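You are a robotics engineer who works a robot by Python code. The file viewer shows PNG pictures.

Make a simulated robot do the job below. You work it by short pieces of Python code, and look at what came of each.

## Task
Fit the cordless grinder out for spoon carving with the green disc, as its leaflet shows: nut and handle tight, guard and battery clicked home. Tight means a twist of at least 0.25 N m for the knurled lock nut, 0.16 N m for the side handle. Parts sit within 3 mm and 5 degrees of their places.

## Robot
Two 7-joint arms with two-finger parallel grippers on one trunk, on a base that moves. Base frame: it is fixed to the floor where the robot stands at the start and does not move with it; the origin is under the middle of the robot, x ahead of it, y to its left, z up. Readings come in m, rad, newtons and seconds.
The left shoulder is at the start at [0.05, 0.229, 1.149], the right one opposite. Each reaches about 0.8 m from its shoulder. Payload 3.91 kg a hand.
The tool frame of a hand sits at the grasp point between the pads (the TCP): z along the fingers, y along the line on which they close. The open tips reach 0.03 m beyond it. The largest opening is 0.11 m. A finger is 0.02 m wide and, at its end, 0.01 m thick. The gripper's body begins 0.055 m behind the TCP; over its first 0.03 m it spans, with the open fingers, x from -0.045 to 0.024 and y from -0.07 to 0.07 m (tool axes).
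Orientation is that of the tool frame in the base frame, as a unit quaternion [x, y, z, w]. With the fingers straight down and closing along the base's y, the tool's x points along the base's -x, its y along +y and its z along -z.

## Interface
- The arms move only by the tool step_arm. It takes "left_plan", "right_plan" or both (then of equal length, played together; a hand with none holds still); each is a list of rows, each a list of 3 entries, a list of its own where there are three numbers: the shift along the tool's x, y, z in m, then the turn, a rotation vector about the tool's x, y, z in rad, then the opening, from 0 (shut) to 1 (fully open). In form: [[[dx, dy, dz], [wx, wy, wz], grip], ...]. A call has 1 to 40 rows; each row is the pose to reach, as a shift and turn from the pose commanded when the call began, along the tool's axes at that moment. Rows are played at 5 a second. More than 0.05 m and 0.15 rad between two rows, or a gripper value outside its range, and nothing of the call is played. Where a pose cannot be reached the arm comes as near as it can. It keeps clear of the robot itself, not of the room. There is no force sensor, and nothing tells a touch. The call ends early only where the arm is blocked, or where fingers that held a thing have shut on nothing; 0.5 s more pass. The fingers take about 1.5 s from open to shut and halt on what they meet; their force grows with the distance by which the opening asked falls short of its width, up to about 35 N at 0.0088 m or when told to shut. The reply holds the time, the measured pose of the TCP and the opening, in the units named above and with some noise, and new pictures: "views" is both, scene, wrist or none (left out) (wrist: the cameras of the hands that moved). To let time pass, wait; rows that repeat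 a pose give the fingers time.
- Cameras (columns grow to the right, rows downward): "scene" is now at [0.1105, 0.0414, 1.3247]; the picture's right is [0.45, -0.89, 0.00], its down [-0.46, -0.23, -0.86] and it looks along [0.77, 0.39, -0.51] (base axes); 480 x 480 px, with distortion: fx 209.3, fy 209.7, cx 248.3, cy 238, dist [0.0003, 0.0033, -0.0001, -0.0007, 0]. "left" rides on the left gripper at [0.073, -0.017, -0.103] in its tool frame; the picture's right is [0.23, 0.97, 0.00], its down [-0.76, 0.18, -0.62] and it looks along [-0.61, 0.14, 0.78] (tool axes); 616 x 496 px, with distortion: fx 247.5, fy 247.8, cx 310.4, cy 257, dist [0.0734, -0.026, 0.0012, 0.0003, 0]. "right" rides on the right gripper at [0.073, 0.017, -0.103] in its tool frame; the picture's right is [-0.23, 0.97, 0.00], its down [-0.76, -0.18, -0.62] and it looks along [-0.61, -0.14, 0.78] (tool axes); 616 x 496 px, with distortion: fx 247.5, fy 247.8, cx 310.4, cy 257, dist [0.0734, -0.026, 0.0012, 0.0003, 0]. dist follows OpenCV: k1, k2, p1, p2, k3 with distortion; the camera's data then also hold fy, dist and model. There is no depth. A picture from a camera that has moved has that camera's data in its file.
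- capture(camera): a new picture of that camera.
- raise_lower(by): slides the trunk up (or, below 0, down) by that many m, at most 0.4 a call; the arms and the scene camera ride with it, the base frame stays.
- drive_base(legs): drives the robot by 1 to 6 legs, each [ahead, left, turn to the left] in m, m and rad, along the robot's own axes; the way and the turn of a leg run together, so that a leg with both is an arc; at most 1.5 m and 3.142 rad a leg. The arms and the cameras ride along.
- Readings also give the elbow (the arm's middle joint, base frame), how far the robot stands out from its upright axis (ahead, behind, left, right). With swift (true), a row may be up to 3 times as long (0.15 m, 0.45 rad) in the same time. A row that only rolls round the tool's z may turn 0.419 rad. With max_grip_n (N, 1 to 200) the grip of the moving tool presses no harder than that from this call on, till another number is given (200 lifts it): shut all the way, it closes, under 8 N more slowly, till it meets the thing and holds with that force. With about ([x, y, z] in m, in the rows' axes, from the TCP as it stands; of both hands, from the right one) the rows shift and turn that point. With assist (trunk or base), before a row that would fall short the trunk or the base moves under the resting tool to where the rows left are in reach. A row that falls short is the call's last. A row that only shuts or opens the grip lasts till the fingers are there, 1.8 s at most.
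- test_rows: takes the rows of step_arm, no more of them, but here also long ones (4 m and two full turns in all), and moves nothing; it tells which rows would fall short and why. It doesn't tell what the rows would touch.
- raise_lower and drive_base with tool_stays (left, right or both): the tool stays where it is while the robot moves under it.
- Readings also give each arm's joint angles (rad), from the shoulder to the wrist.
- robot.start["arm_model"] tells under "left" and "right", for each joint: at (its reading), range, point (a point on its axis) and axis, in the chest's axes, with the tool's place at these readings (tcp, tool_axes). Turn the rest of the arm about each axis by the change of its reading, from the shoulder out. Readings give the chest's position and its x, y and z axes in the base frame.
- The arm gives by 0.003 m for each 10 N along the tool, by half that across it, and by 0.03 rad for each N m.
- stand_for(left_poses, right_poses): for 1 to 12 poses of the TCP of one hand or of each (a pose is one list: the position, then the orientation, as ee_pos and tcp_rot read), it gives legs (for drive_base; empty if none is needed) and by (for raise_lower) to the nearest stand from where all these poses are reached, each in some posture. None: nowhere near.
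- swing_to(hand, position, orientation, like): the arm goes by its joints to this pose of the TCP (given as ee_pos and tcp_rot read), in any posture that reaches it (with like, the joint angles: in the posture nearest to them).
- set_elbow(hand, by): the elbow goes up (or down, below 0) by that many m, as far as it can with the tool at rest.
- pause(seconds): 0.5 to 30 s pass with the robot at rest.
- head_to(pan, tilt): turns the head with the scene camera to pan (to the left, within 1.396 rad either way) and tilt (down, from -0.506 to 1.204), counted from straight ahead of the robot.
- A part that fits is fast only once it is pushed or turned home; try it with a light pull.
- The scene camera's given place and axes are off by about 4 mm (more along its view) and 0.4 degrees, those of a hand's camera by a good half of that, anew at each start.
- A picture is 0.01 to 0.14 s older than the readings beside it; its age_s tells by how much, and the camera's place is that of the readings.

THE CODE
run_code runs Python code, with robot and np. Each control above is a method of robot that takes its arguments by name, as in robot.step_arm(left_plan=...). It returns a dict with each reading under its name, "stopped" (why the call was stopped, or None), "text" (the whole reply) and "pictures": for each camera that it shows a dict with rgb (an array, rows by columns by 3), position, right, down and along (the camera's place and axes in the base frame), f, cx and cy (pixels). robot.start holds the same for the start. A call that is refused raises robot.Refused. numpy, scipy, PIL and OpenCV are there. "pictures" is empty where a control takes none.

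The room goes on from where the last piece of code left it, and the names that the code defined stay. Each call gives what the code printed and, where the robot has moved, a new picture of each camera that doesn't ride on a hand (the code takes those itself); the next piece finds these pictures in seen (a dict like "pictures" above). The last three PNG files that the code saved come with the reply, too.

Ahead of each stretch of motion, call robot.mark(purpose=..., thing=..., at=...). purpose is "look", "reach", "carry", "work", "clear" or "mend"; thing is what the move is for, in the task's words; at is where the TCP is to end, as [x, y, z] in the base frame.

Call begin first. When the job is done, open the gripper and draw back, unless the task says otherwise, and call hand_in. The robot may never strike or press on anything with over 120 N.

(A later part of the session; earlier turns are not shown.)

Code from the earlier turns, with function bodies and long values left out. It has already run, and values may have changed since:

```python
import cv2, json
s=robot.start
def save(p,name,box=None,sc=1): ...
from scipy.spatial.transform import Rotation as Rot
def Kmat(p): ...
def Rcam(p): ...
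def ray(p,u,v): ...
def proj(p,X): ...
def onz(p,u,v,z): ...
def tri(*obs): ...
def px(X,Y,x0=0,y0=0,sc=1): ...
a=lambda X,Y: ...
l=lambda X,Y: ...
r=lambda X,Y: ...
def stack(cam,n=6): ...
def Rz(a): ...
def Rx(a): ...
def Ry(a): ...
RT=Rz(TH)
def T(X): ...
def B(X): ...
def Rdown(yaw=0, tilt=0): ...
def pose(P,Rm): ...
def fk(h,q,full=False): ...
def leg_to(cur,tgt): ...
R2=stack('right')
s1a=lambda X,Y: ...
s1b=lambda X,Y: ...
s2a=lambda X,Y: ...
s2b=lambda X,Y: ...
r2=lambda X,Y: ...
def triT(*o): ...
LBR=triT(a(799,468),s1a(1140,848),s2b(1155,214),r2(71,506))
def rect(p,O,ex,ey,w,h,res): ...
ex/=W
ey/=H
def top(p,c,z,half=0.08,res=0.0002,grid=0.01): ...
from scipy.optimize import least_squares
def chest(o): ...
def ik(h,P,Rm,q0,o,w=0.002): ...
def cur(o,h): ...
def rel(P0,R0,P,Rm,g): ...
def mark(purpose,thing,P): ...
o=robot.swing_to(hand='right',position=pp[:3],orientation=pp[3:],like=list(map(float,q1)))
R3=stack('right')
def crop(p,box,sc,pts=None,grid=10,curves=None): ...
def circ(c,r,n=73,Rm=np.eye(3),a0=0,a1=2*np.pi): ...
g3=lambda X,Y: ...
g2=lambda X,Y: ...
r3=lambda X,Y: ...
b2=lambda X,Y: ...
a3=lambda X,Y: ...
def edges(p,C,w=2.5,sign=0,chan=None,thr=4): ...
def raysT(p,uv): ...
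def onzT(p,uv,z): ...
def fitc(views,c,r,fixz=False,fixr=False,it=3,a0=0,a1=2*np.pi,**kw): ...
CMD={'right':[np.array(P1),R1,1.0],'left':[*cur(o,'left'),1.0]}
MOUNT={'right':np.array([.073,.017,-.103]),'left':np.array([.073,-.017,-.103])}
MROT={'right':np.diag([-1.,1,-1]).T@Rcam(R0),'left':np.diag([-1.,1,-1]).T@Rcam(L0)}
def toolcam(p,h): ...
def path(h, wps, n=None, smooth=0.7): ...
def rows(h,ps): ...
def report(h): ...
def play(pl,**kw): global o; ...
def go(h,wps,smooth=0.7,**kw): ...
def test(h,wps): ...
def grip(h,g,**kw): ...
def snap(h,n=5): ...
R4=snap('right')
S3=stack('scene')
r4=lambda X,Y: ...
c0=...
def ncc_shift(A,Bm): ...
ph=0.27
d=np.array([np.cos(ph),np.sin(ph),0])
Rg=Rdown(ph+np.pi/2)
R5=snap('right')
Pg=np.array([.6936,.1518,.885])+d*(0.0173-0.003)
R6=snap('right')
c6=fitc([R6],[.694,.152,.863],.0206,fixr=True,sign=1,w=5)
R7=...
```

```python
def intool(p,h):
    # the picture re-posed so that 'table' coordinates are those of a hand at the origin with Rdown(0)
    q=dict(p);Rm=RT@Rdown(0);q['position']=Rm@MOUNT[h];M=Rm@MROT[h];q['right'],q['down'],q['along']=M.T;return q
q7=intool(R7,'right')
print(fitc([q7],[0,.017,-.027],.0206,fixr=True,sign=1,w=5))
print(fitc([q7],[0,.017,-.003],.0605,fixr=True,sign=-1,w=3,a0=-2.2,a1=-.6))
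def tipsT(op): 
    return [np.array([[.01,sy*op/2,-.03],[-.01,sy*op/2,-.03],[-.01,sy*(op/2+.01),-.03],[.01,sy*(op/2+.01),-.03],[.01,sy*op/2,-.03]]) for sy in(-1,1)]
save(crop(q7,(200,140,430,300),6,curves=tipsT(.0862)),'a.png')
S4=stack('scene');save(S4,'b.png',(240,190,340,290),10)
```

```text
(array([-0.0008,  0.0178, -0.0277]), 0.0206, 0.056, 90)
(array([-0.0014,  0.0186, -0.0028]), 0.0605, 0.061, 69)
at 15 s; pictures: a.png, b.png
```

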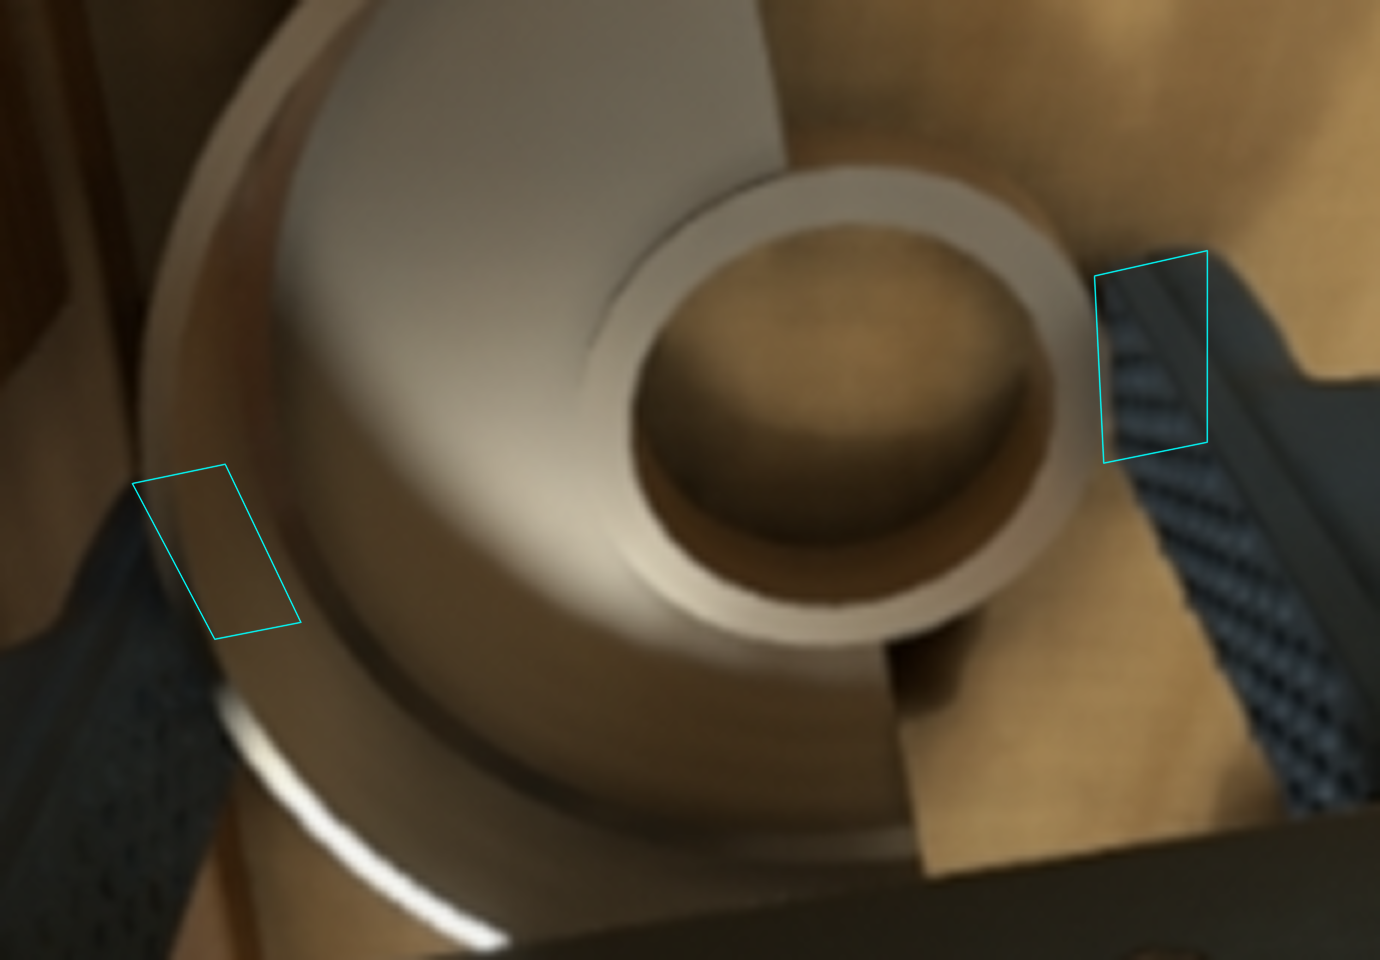

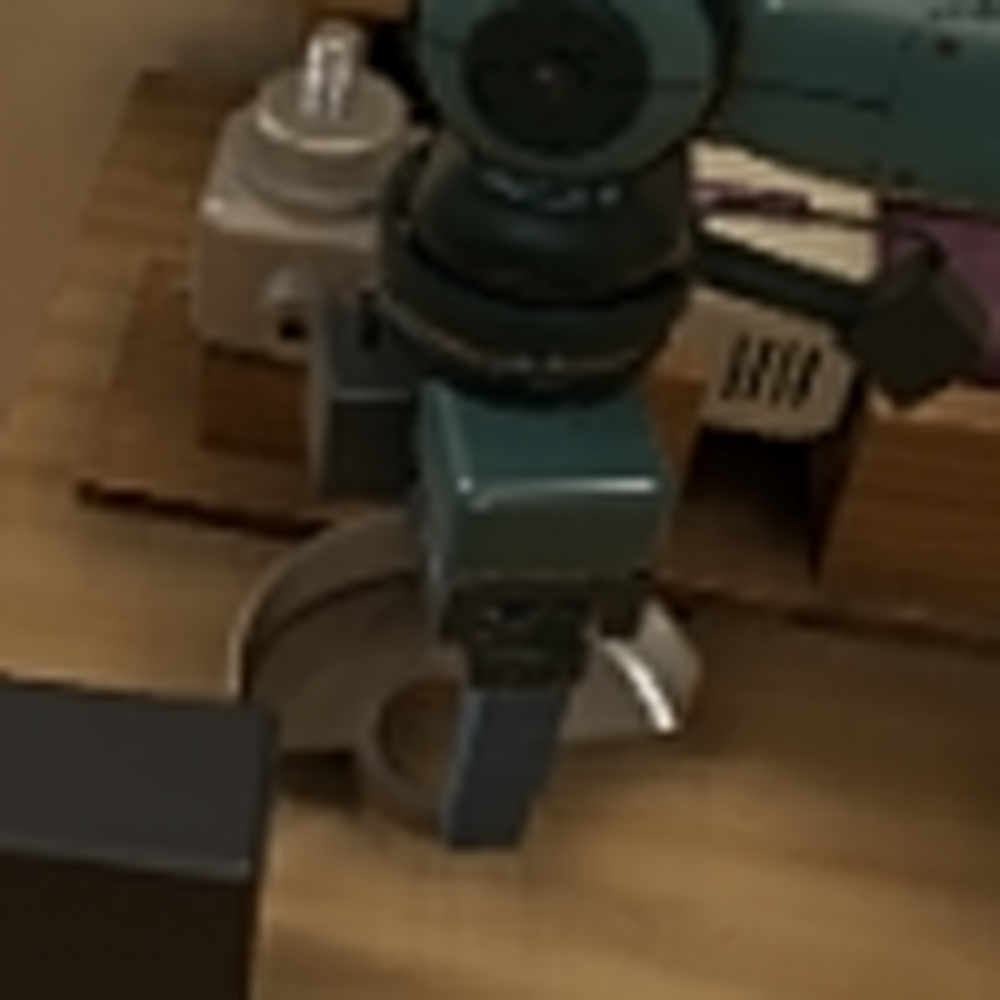

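```python
r5=lambda X,Y:(R5,*px(X,Y,sc=2));h2=lambda X,Y:(R2,*px(X,Y,235,185,12))
pts5=np.array([px(*x,sc=2) for x in[(183,713),(150,707),(120,707),(95,712),(80,725),(77,740),(88,760),(115,775)]])
pts2=np.array([px(*x,235,185,12) for x in[(370,513),(450,535),(505,590),(527,660),(490,727),(440,750),(290,700),(255,620),(295,535)]])
def fitpts(obs,x0,r=None):
    f=lambda x:np.concatenate([np.linalg.norm(onzT(p,e,x[2])[:,:2]-x[:2],axis=1)-(r or x[3]) for p,e in obs])*1e3
    q=least_squares(f,x0,x_scale=1e-3);return q.x,np.abs(q.fun).mean()
print('collar top',fitpts([(R5,pts5),(R2,pts2)],[.813,.215,.975,.02]))
sh5=np.array([px(*x,sc=2) for x in[(222,652),(190,644),(150,643),(115,651),(97,665),(93,685)]])
sh2=np.array([px(*x,235,185,12) for x in[(390,438),(480,462),(545,530),(300,465),(245,530)]])
print('shoulder top',fitpts([(R5,sh5),(R2,sh2)],[.813,.215,.96,.025]))
print('tip',triT(r5(88,850),h2(371,730)))
print('lab',triT(r5(103,539),r4(180,716),b2(873,835),a3(119,379)),triT(r5(27,537),r4(134,723),b2(873,868),a3(66,385)))
save(crop(R5,(0,270,160,450),6),'a.png')
```

```text
collar top (array([0.8165, 0.214 , 0.969 , 0.0214]), np.float64(0.8028931613356779))
shoulder top (array([0.8173, 0.2143, 0.9547, 0.0262]), np.float64(0.49179728033805375))
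tip (array([0.8199, 0.2137, 0.9894]), array([0.0008, 0.0008]))
lab (array([0.8091, 0.1531, 0.9567]), array([0.0003, 0.0007, 0.001 , 0.0002])) (array([0.8219, 0.1526, 0.9578]), array([0.0006, 0.0007, 0.0004, 0.0002]))
at 15 s; pictures: a.png
```

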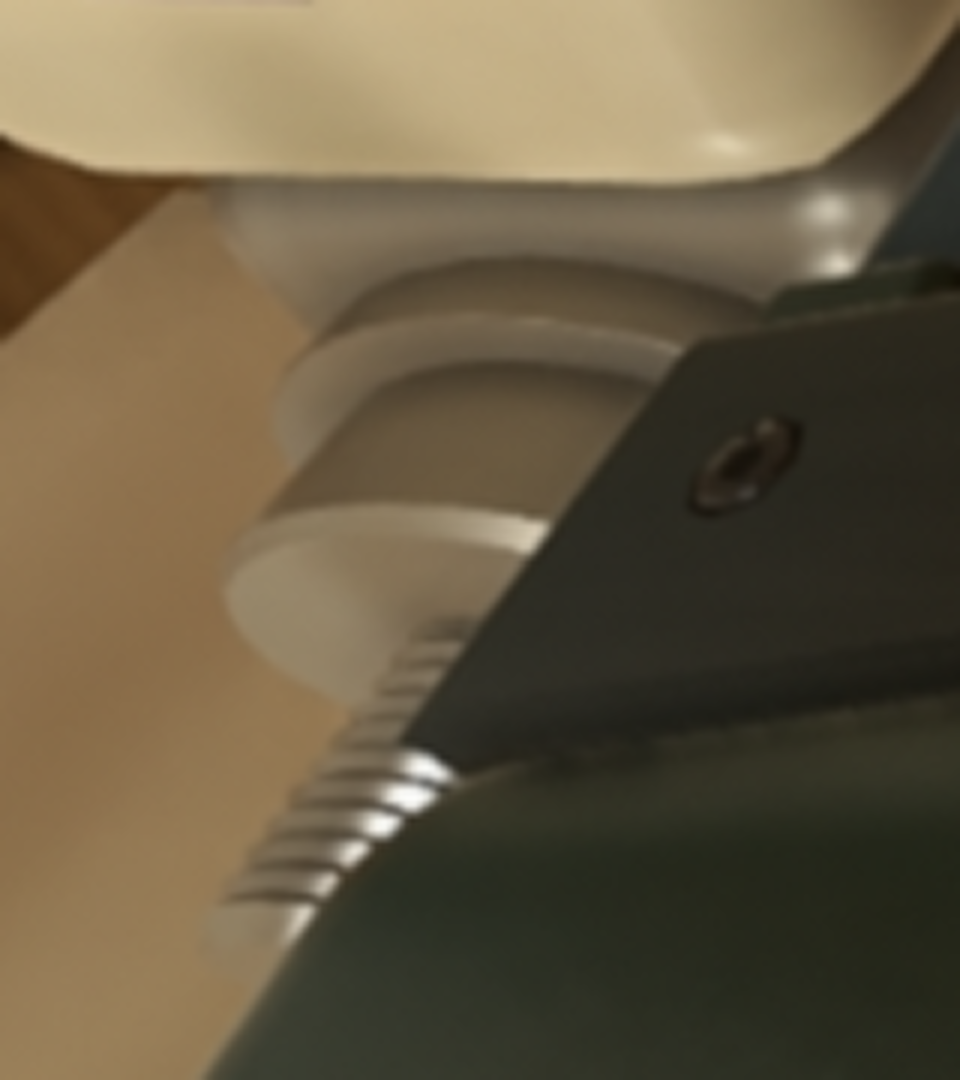

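```python
def play(pl,**kw):
    global o
    o=robot.step_arm(**{h+'_plan':rows(h,ps) for h,ps in pl.items()},views='none',**kw)
    extra=[x for x in o['text'].split('\n') if x.split(':')[0] not in s and 'joints allow' not in x]
    if o['stopped'] or extra: print('!!',o['stopped'],extra)
    for h,ps in pl.items():
        CMD[h]=list(ps[-1]);report(h)
    return o
Pa=CMD['right'][0].copy();Z=np.array([0,0,1.])
Pb=Pa-d*.009
mark('mend','guard',Pb+Z*.0015)
play({'right':[(Pa+Z*.0055+d*.001,Rg,0),(Pa+Z*.006-d*.004,Rg,0),(Pb+Z*.0055,Rg,0),(Pb+Z*.005,Rg,0),(Pb+Z*.005,Rg,.85),(Pb+Z*.003,Rg,.85),(Pb+Z*.0015,Rg,.85)]})
R8=snap('right');q8=intool(R8,'right')
print(fitc([q8],[0,.017,-.024],.0206,fixr=True,sign=1,w=5));save(R8,'a.png',sc=2)
```

```text
!! stopped in row 3 (right hand): the held thing left the tool; the commanded pose is now the measured one ['stopped in row 3 (right hand): the held thing left the tool; the commanded pose is now the measured one']
right cmd [0.7011 0.1539 0.8865] read-cmd mm [3.1433 0.557  4.4   ] cam-cmd mm [2.8402 0.6432 5.1751] rot err [ 0.0013 -0.0015 -0.0012] [-0.0003 -0.0014 -0.002 ] open 0.0569 q [1.321, 0.695, -1.471, 1.805, 1.368, -1.555, -0.391] chest z 1.1501
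(array([-0.0205,  0.0117,  0.0293]), 0.0206, 0.195, 21)
at 16 s; pictures: scene, a.png
```

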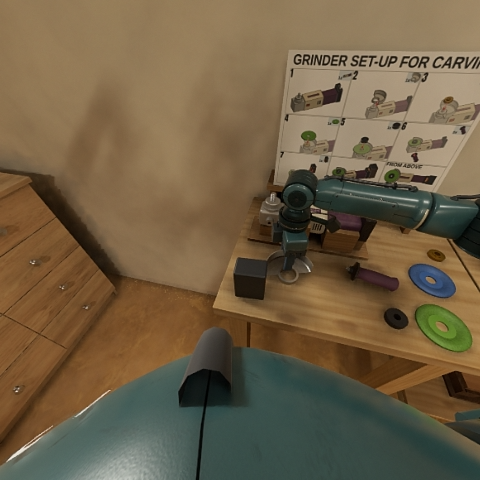

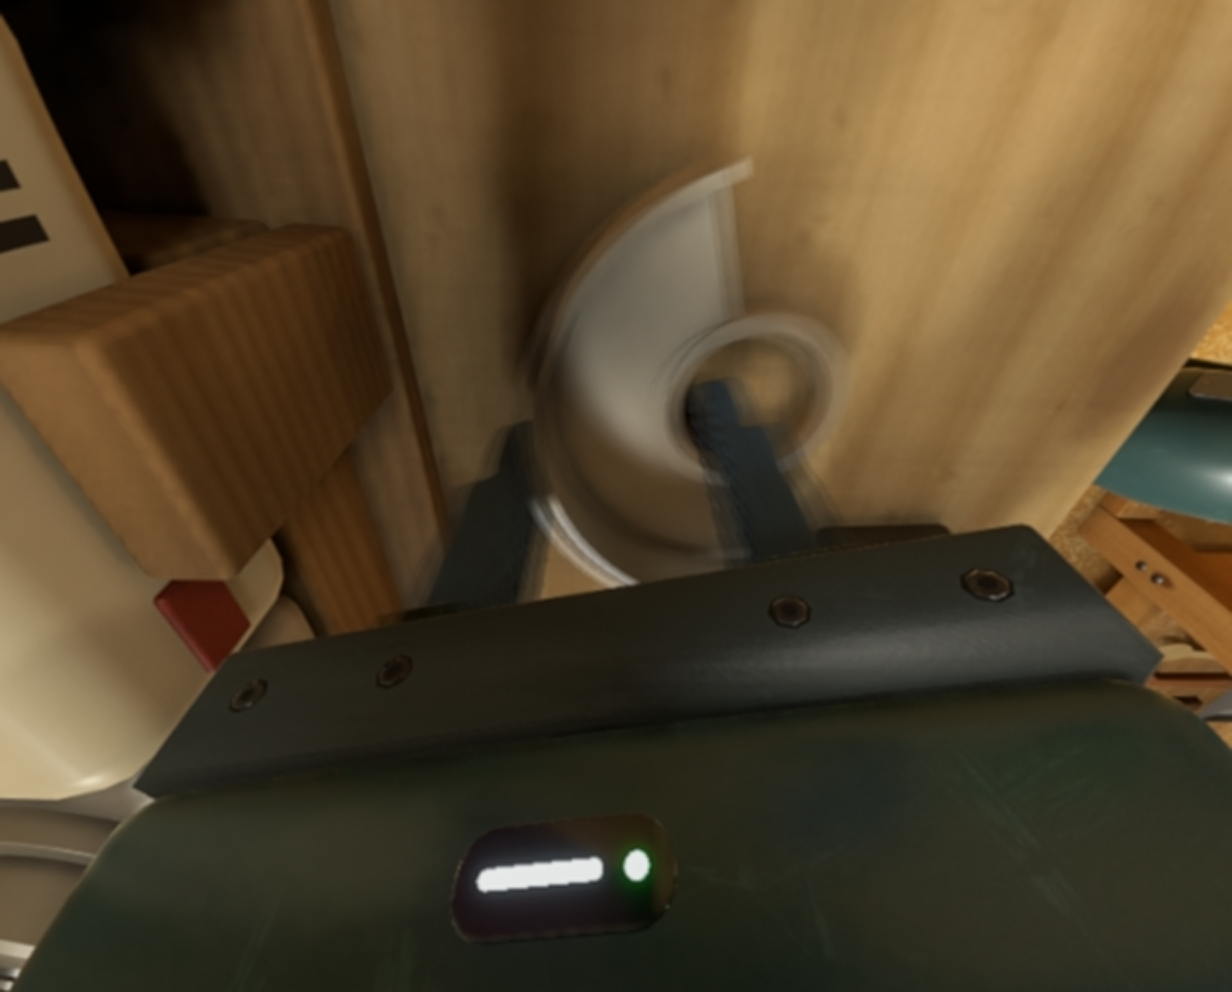

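```python
import time
def snap(h,n=4):
    time.sleep(1.0)
    p=stack(h,n);p['o']=o;p['h']=h
    if h in CMD: p['cmd']=(CMD[h][0].copy(),CMD[h][1].copy())
    return p
def resync(h):
    Pm,Rm=cur(o,h);Pc,Rc=toolcam(robot.capture(camera=h)['pictures'][h],h)
    CMD[h][0]=(Pm+Pc)/2;CMD[h][1]=Rot.from_matrix([Rm,Rc]).mean().as_matrix();print('resync',CMD[h][0])
resync('right');CMD['right'][2]=0
R8=snap('right');save(R8,'a.png',sc=2)
S4=stack('scene');save(S4,'b.png',(240,200,340,300),10)
```

```text
resync [0.7034 0.154  0.8902]
at 16 s; pictures: a.png, b.png
```

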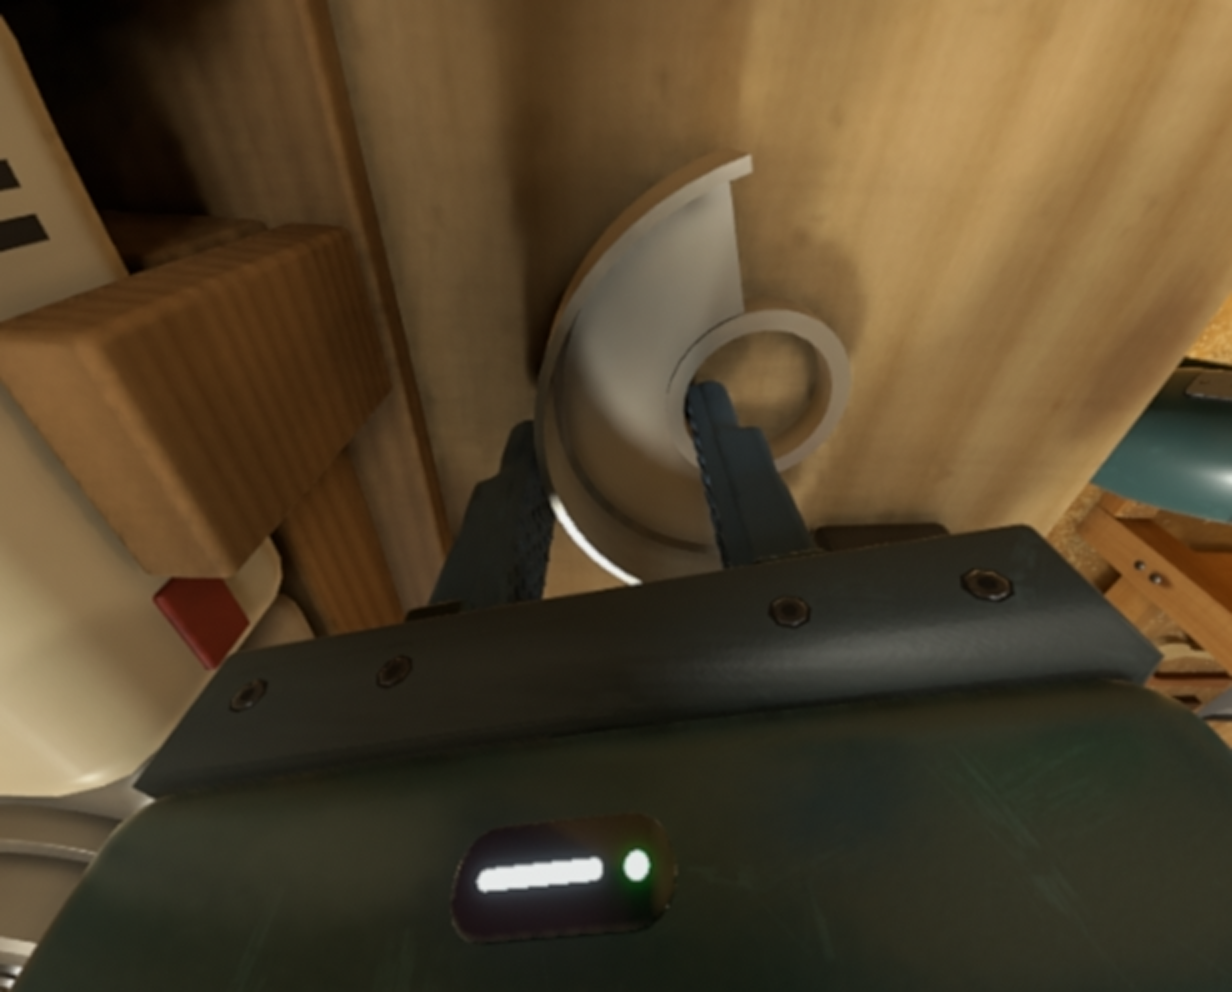

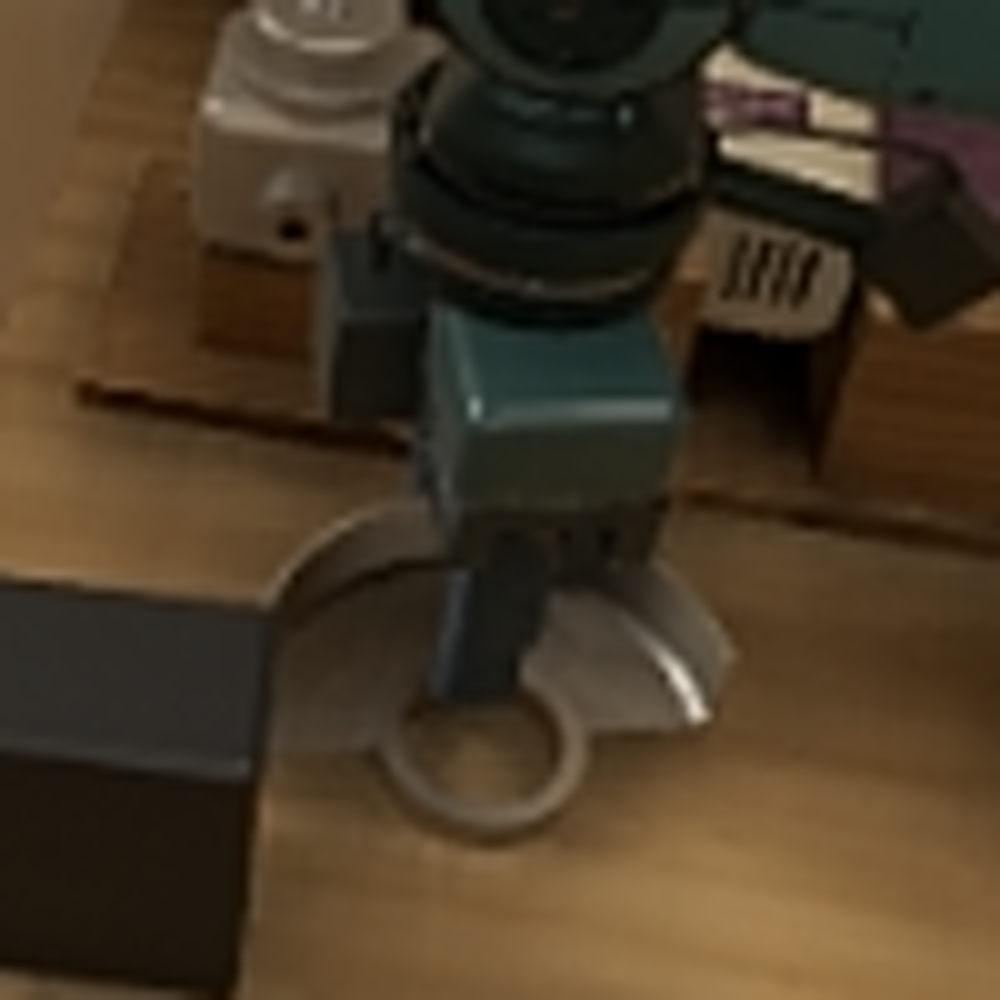

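```python
Pa=CMD['right'][0].copy()
Pb=Pa-d*.021;Pb[2]=.901
mark('mend','guard',Pb-Z*.015)
play({'right':[(Pa,Rg,.05/.11),(Pa,Rg,.05/.11),(Pa+Z*.005,Rg,.052/.11),(Pa+Z*.011-d*.002,Rg,.066/.11),(Pa+Z*.012-d*.006,Rg,.085/.11),(Pa+Z*.012-d*.012,Rg,.102/.11),(Pa+Z*.012-d*.018,Rg,.102/.11),(Pb,Rg,.102/.11)]})
R9=snap('right');q9=intool(R9,'right')
print(fitc([q9],[0,.017,-.038],.0206,fixr=True,sign=1,w=6));save(R9,'a.png',sc=2)
save(top(q9,[0,0],-.038,res=.0002),'b.png')
```

```text
right cmd [0.6832 0.1484 0.901 ] read-cmd mm [ 0.0083 -0.1491  2.1   ] cam-cmd mm [0.458  0.6783 1.1457] rot err [ 0.      0.     -0.0012] [ 0.0007 -0.0019 -0.0016] open 0.1024 q [1.325, 0.724, -1.457, 1.899, 1.382, -1.581, -0.332] chest z 1.1502
(array([-0.0015,  0.0193, -0.039 ]), 0.0206, 0.056, 90)
at 18 s; pictures: scene, a.png, b.png
```

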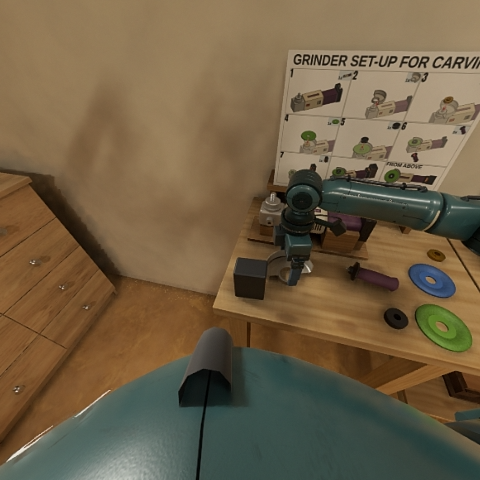

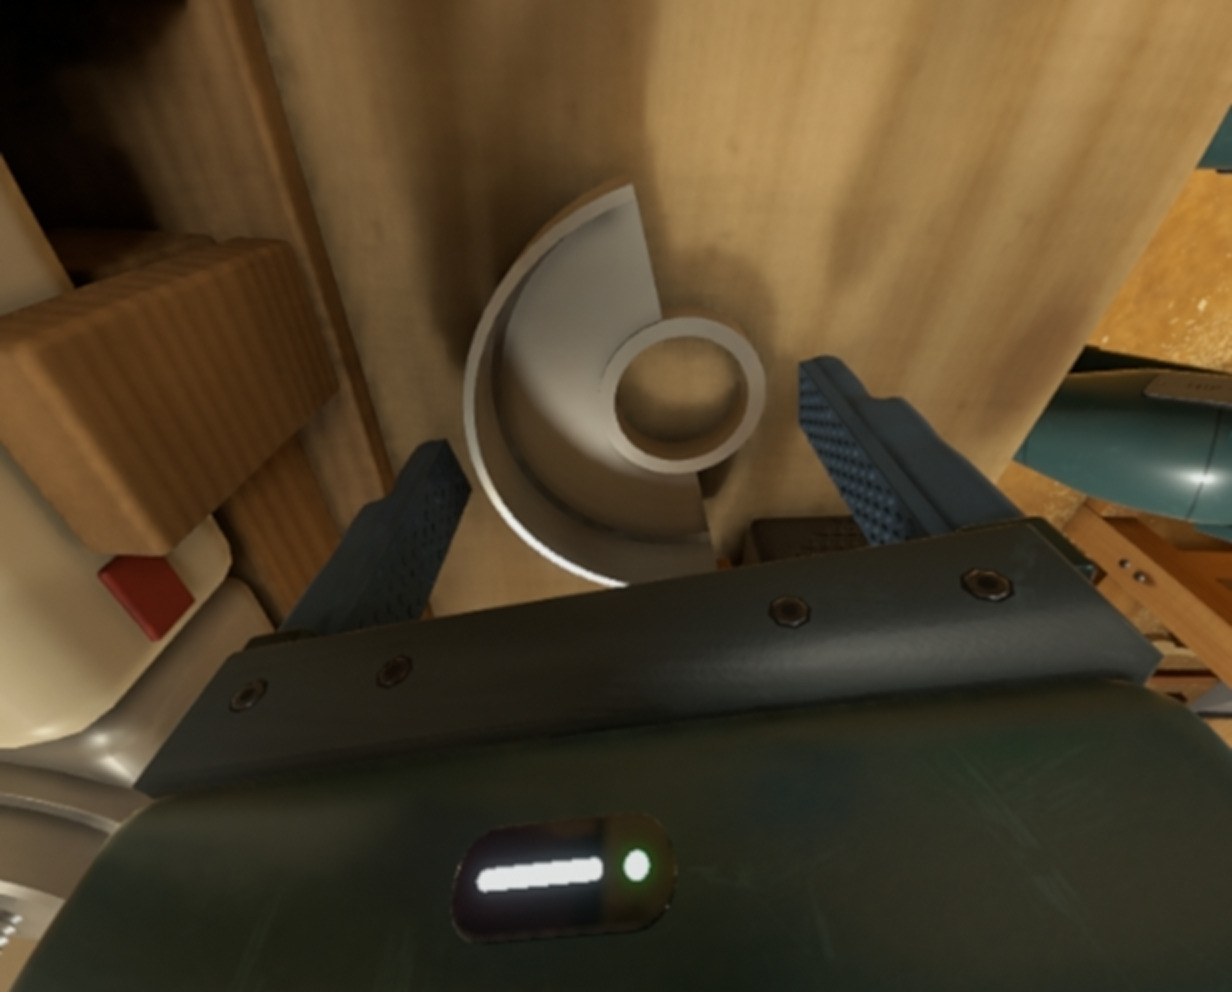

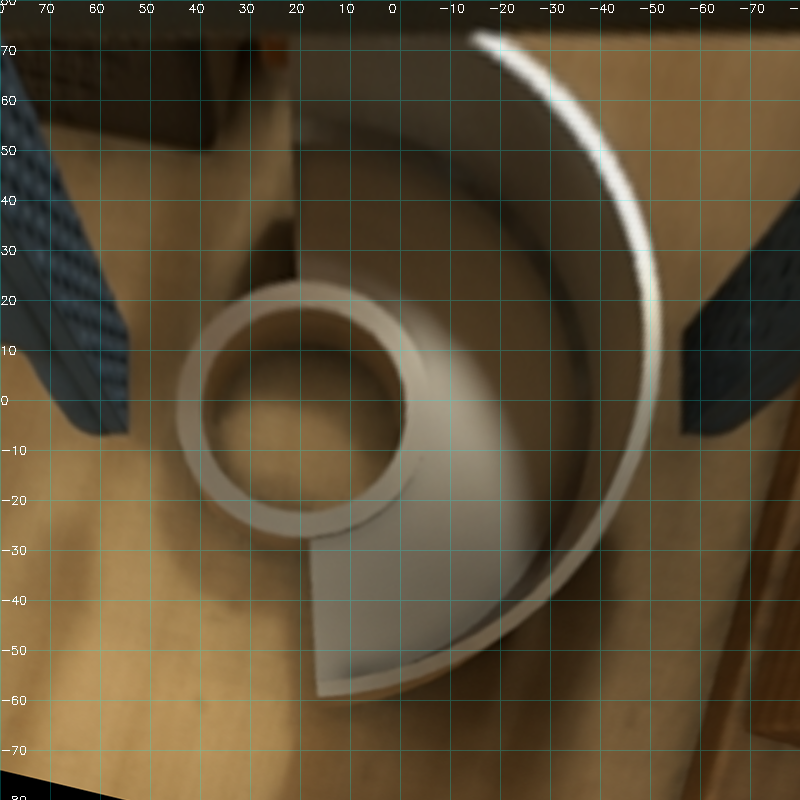

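```python
Pa,Ra,_=CMD['right'];Ha=Ra@Rdown(0).T
C=Pa+Ha@np.array([-.0015,.0193,-.039]);print(C)
yaw=ph+np.pi/2+.04;Rg=Rdown(yaw);Pg=C-Rz(yaw)@np.array([-.0005,.0175,-.0225])
mark('reach','guard',Pg)
go('right',[(Pg,Rg,.096/.11,.01)])
grip('right',0,max_grip_n=22)
R10=snap('right');q10=intool(R10,'right')
print(fitc([q10],[0,.017,-.023],.0206,fixr=True,sign=1,w=5),fitc([q10],[0,.017,.002],.0605,fixr=True,sign=-1,w=3,a0=-2.2,a1=-.7));save(R10,'a.png',sc=2)
```

```text
[0.665  0.1418 0.862 ]
right cmd [0.6815 0.1476 0.8845] read-cmd mm [0.2054 1.2208 1.3   ] cam-cmd mm [-0.3609 -0.1494 -0.3581] rot err [ 0.0002  0.0028 -0.0018] [-0.0008  0.0009 -0.0036] open 0.0963 q [1.297, 0.723, -1.475, 1.89, 1.353, -1.555, -0.372] chest z 1.1502
right cmd [0.6815 0.1476 0.8845] read-cmd mm [0.2266 0.3266 1.    ] cam-cmd mm [0.5411 0.6544 0.2956] rot err [ 0.0002  0.0028 -0.0018] [-0.0015  0.0014 -0.0035] open 0.0865 q [1.295, 0.723, -1.475, 1.89, 1.349, -1.553, -0.374] chest z 1.1502
(array([-0.0005,  0.0177, -0.0218]), 0.0206, 0.055, 90) (array([0.0003, 0.0176, 0.0016]), 0.0605, 0.077, 57)
at 20 s; pictures: scene, a.png
```

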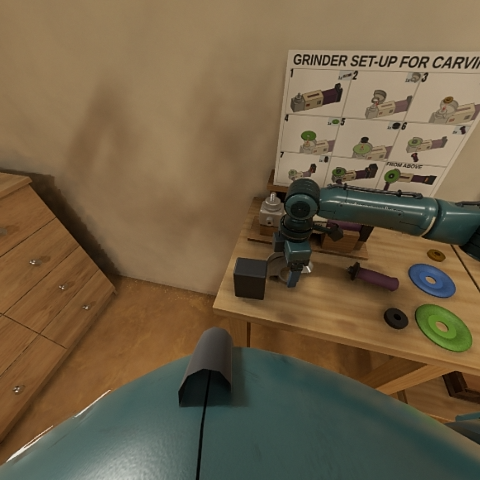

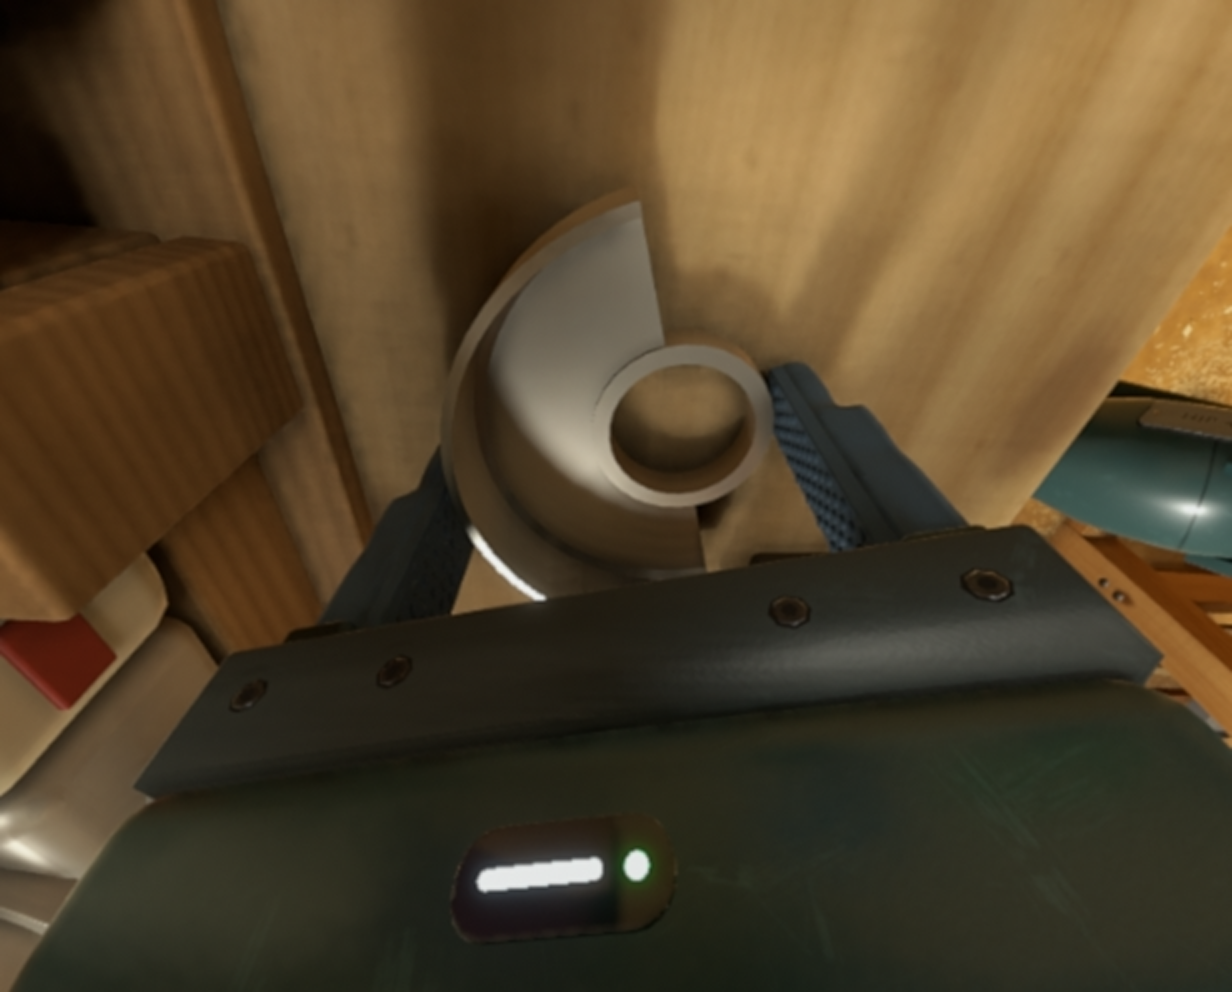

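```python
SP=np.array([.816,.2142,0.])
Pt=np.array([SP[0]+.0005,SP[1]-.0177,1.042])
mark('carry','guard',[Pt[0],Pt[1],.99])
go('right',[(Pg+[.003,-.002,.025],Rg,0,.015)])
q=intool(snap('right'),'right');c=fitc([q],[0,.0177,-.022],.0206,fixr=True,sign=1,w=4);print(c,fitc([q],[0,.017,.002],.0605,fixr=True,sign=-1,w=3,a0=-2.2,a1=-.7))
if np.linalg.norm(c[0]-[-.0005,.0177,-.0218])<.0015:
    go('right',[([.69,.145,1.0],Rg,0,.035),([.70,.155,1.045],Rdown(yaw-.4),0,.035),(Pt,Rdown(0),0,.035)],smooth=1)
R11=snap('right');save(R11,'a.png',sc=2)
```

```text
right cmd [0.6845 0.1456 0.9095] read-cmd mm [-1.7944  0.6499  0.9   ] cam-cmd mm [-0.5828 -0.9055 -0.259 ] rot err [-0.0011  0.0043 -0.0018] [-0.0022  0.0007 -0.0039] open 0.0865 q [1.333, 0.733, -1.442, 1.904, 1.398, -1.6, -0.375] chest z 1.1502
(array([-0.0005,  0.0177, -0.0217]), 0.0206, 0.055, 90) (array([0.0003, 0.0176, 0.0017]), 0.0605, 0.078, 56)
right cmd [0.8165 0.1965 1.042 ] read-cmd mm [0.1248 1.7503 0.9   ] cam-cmd mm [-1.3228  1.9502  0.3779] rot err [-0.0009 -0.0039  0.0015] [-0.0031 -0.0044  0.0019] open 0.0865 q [1.66, 0.428, -1.443, 1.18, 1.58, -1.752, 1.103] chest z 1.1498
at 25 s; pictures: scene, a.png
```

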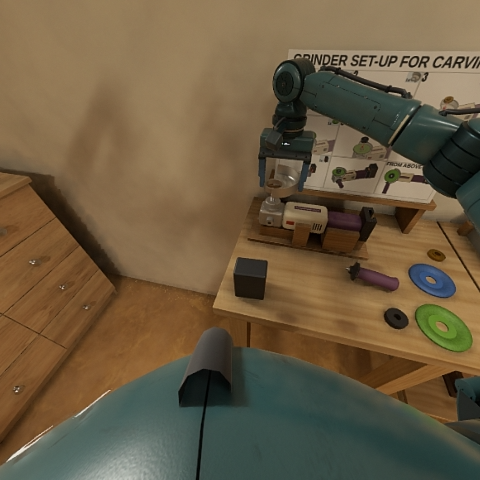

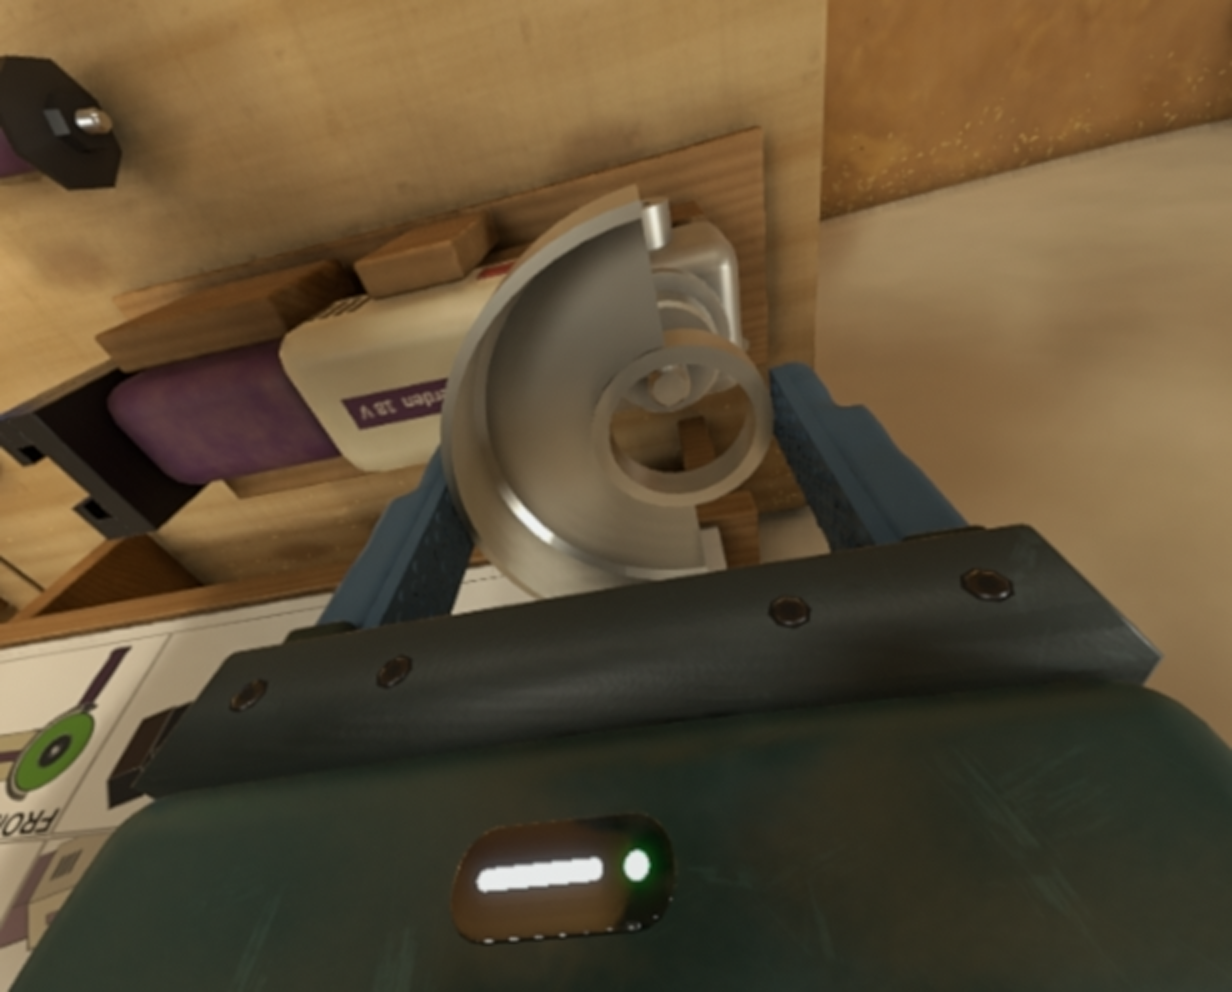

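```python
q11=intool(R11,'right');print(fitc([q11],[0,.0177,-.022],.0206,fixr=True,sign=0,w=2))
save(crop(R11,(290,85,400,265),6.5,curves=[circ([.8165,.214,.969],.02),circ([.8165,.214,.956],.026),circ([.8165,.214,.993],.006)]),'a.png')
save(np.hstack([rect(R11,LBR[0]-ex*0.15-ey*0.11,ex,ey,0.1,0.1,0.00015),top(R11,[.816,.214],.969,half=.05,res=.00015)]),'b.png')
save(np.vstack([top(R11,[.82,.11],.957,half=.19,res=.0003)[400:850],top(R11,[.82,.11],.859,half=.19,res=.0003)[700:950],top(R2,[.82,.11],.957,half=.19,res=.0003)[400:850]]),'c.png')
```

```text
(array([-0.0007,  0.0177, -0.0214]), 0.0206, 0.073, 86)
at 25 s; pictures: a.png, b.png, c.png
```

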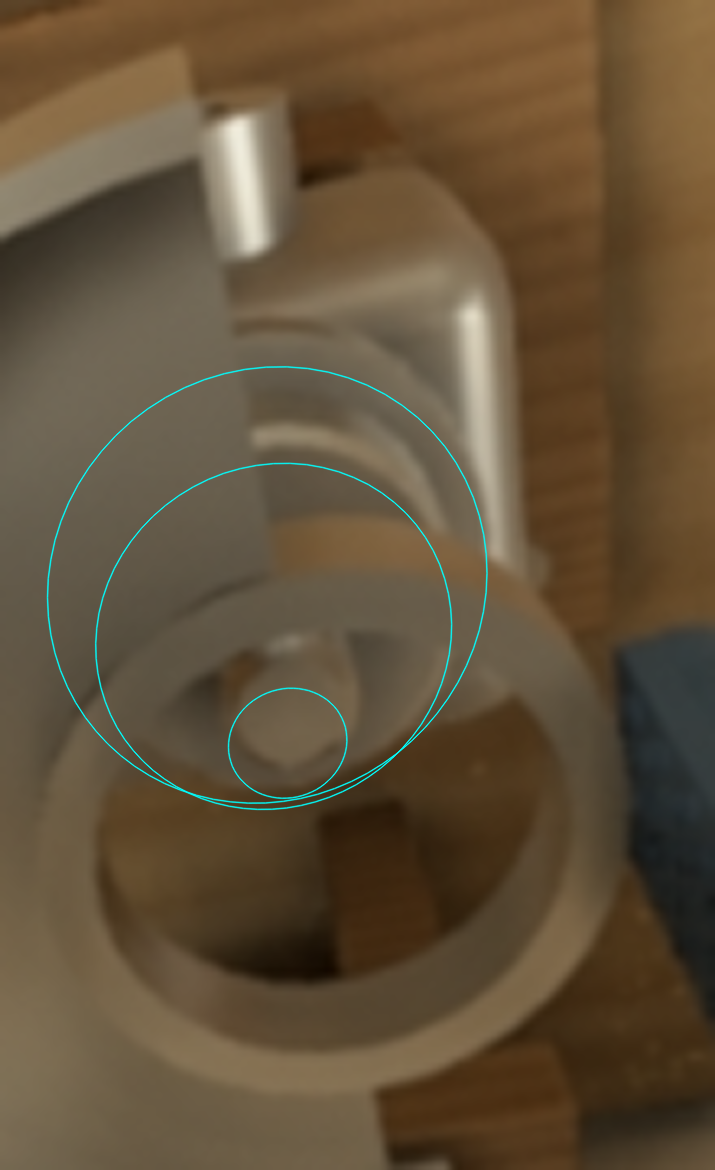

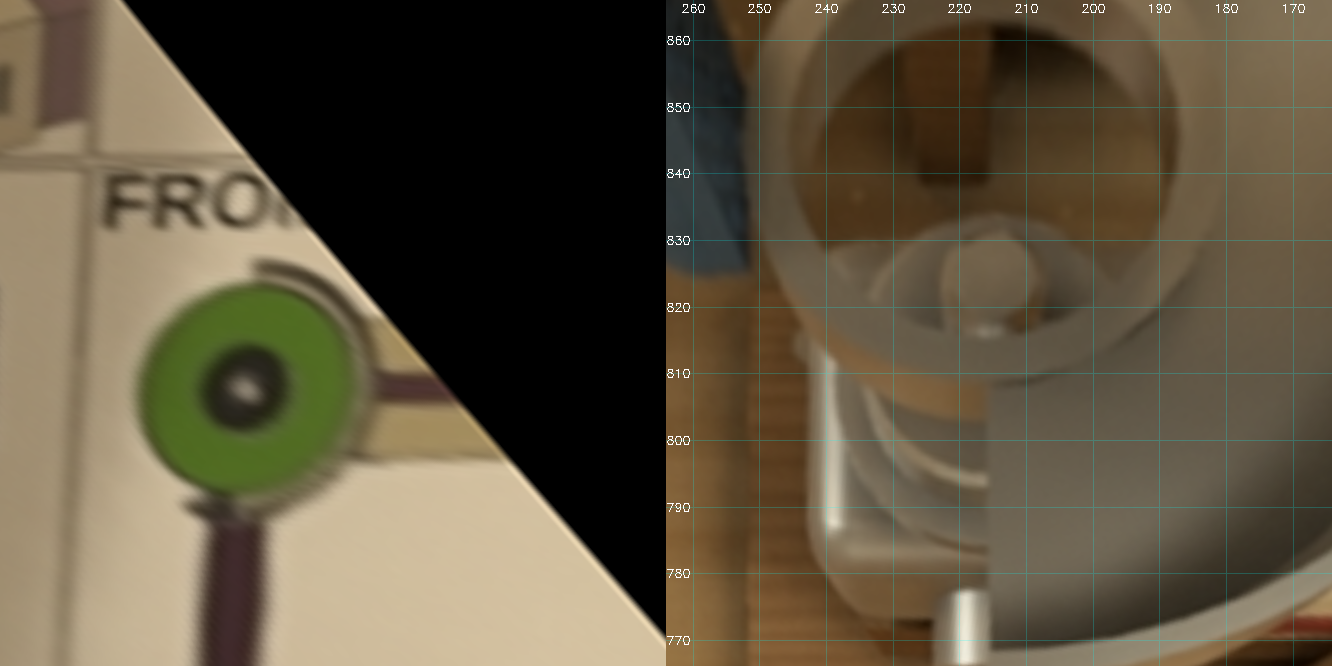

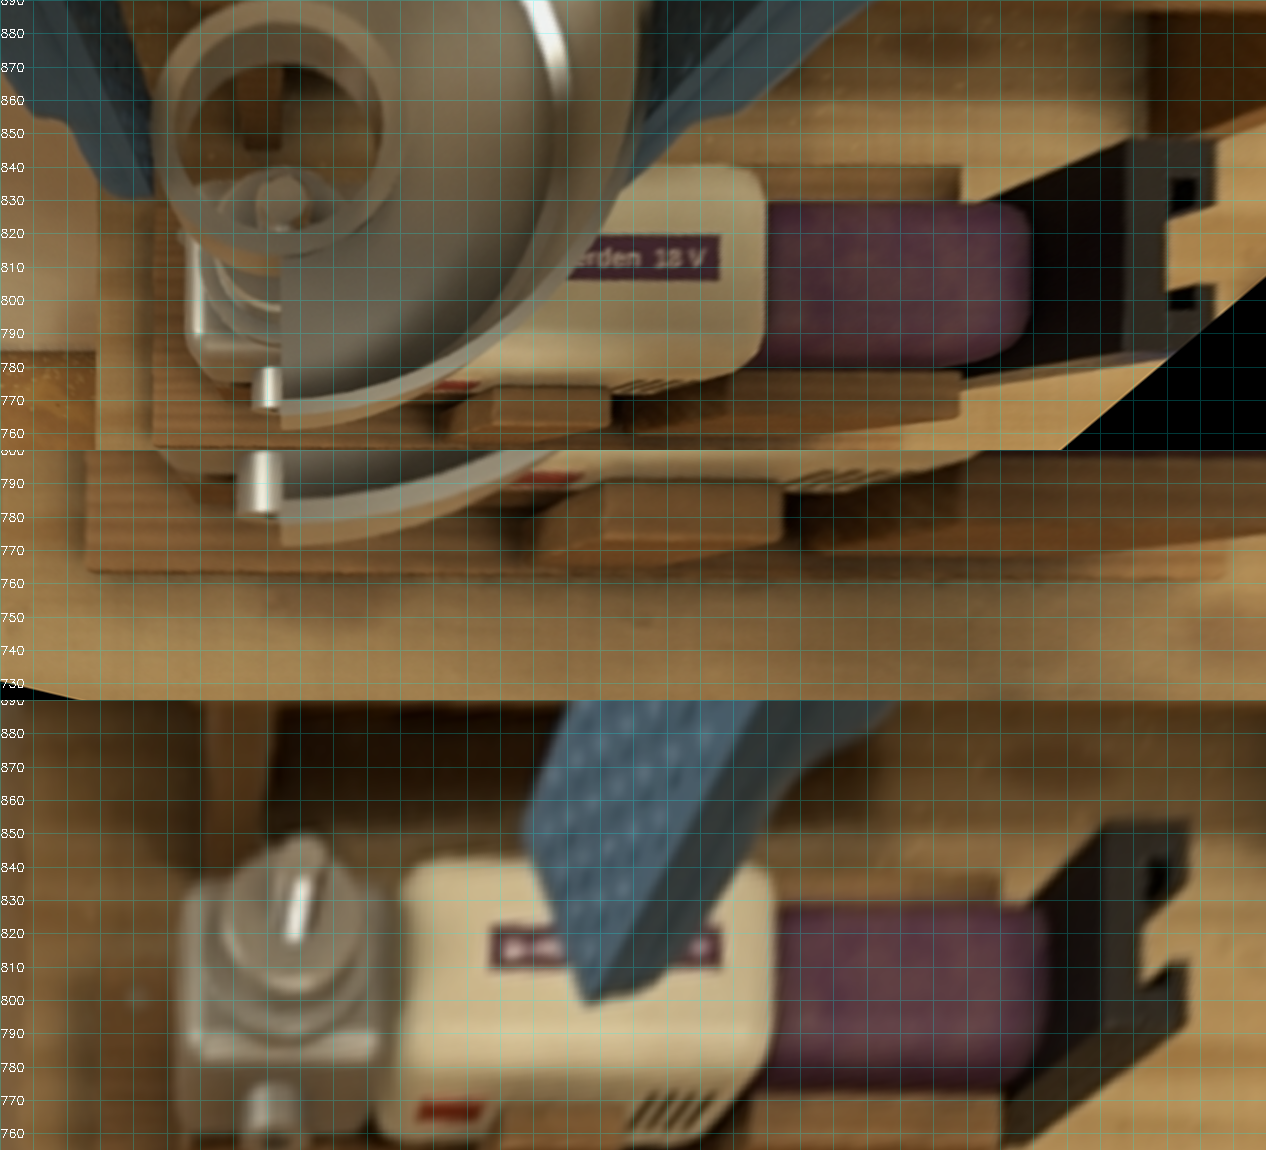

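```python
Rg=Rdown(-.005)
go('right',[([.8150,.1957,1.008],Rg,0,.012)])
R12=snap('right');q12=intool(R12,'right')
save(crop(R12,(280,110,410,265),7),'a.png')
save(np.hstack([top(q12,[0,.0177],-.037,half=.04,res=.00012,grid=.005),top(q12,[0,.0177],-.051,half=.04,res=.00012,grid=.005)]),'b.png')
```

```text
right cmd [0.815  0.1957 1.008 ] read-cmd mm [0.0544 0.858  0.1   ] cam-cmd mm [0.1704 0.3766 0.4153] rot err [-0.0018 -0.0078  0.0006] [-0.0015 -0.0053  0.001 ] open 0.0865 q [1.599, 0.447, -1.454, 1.22, 1.545, -1.698, 1.122] chest z 1.1498
at 26 s; pictures: scene, a.png, b.png
```

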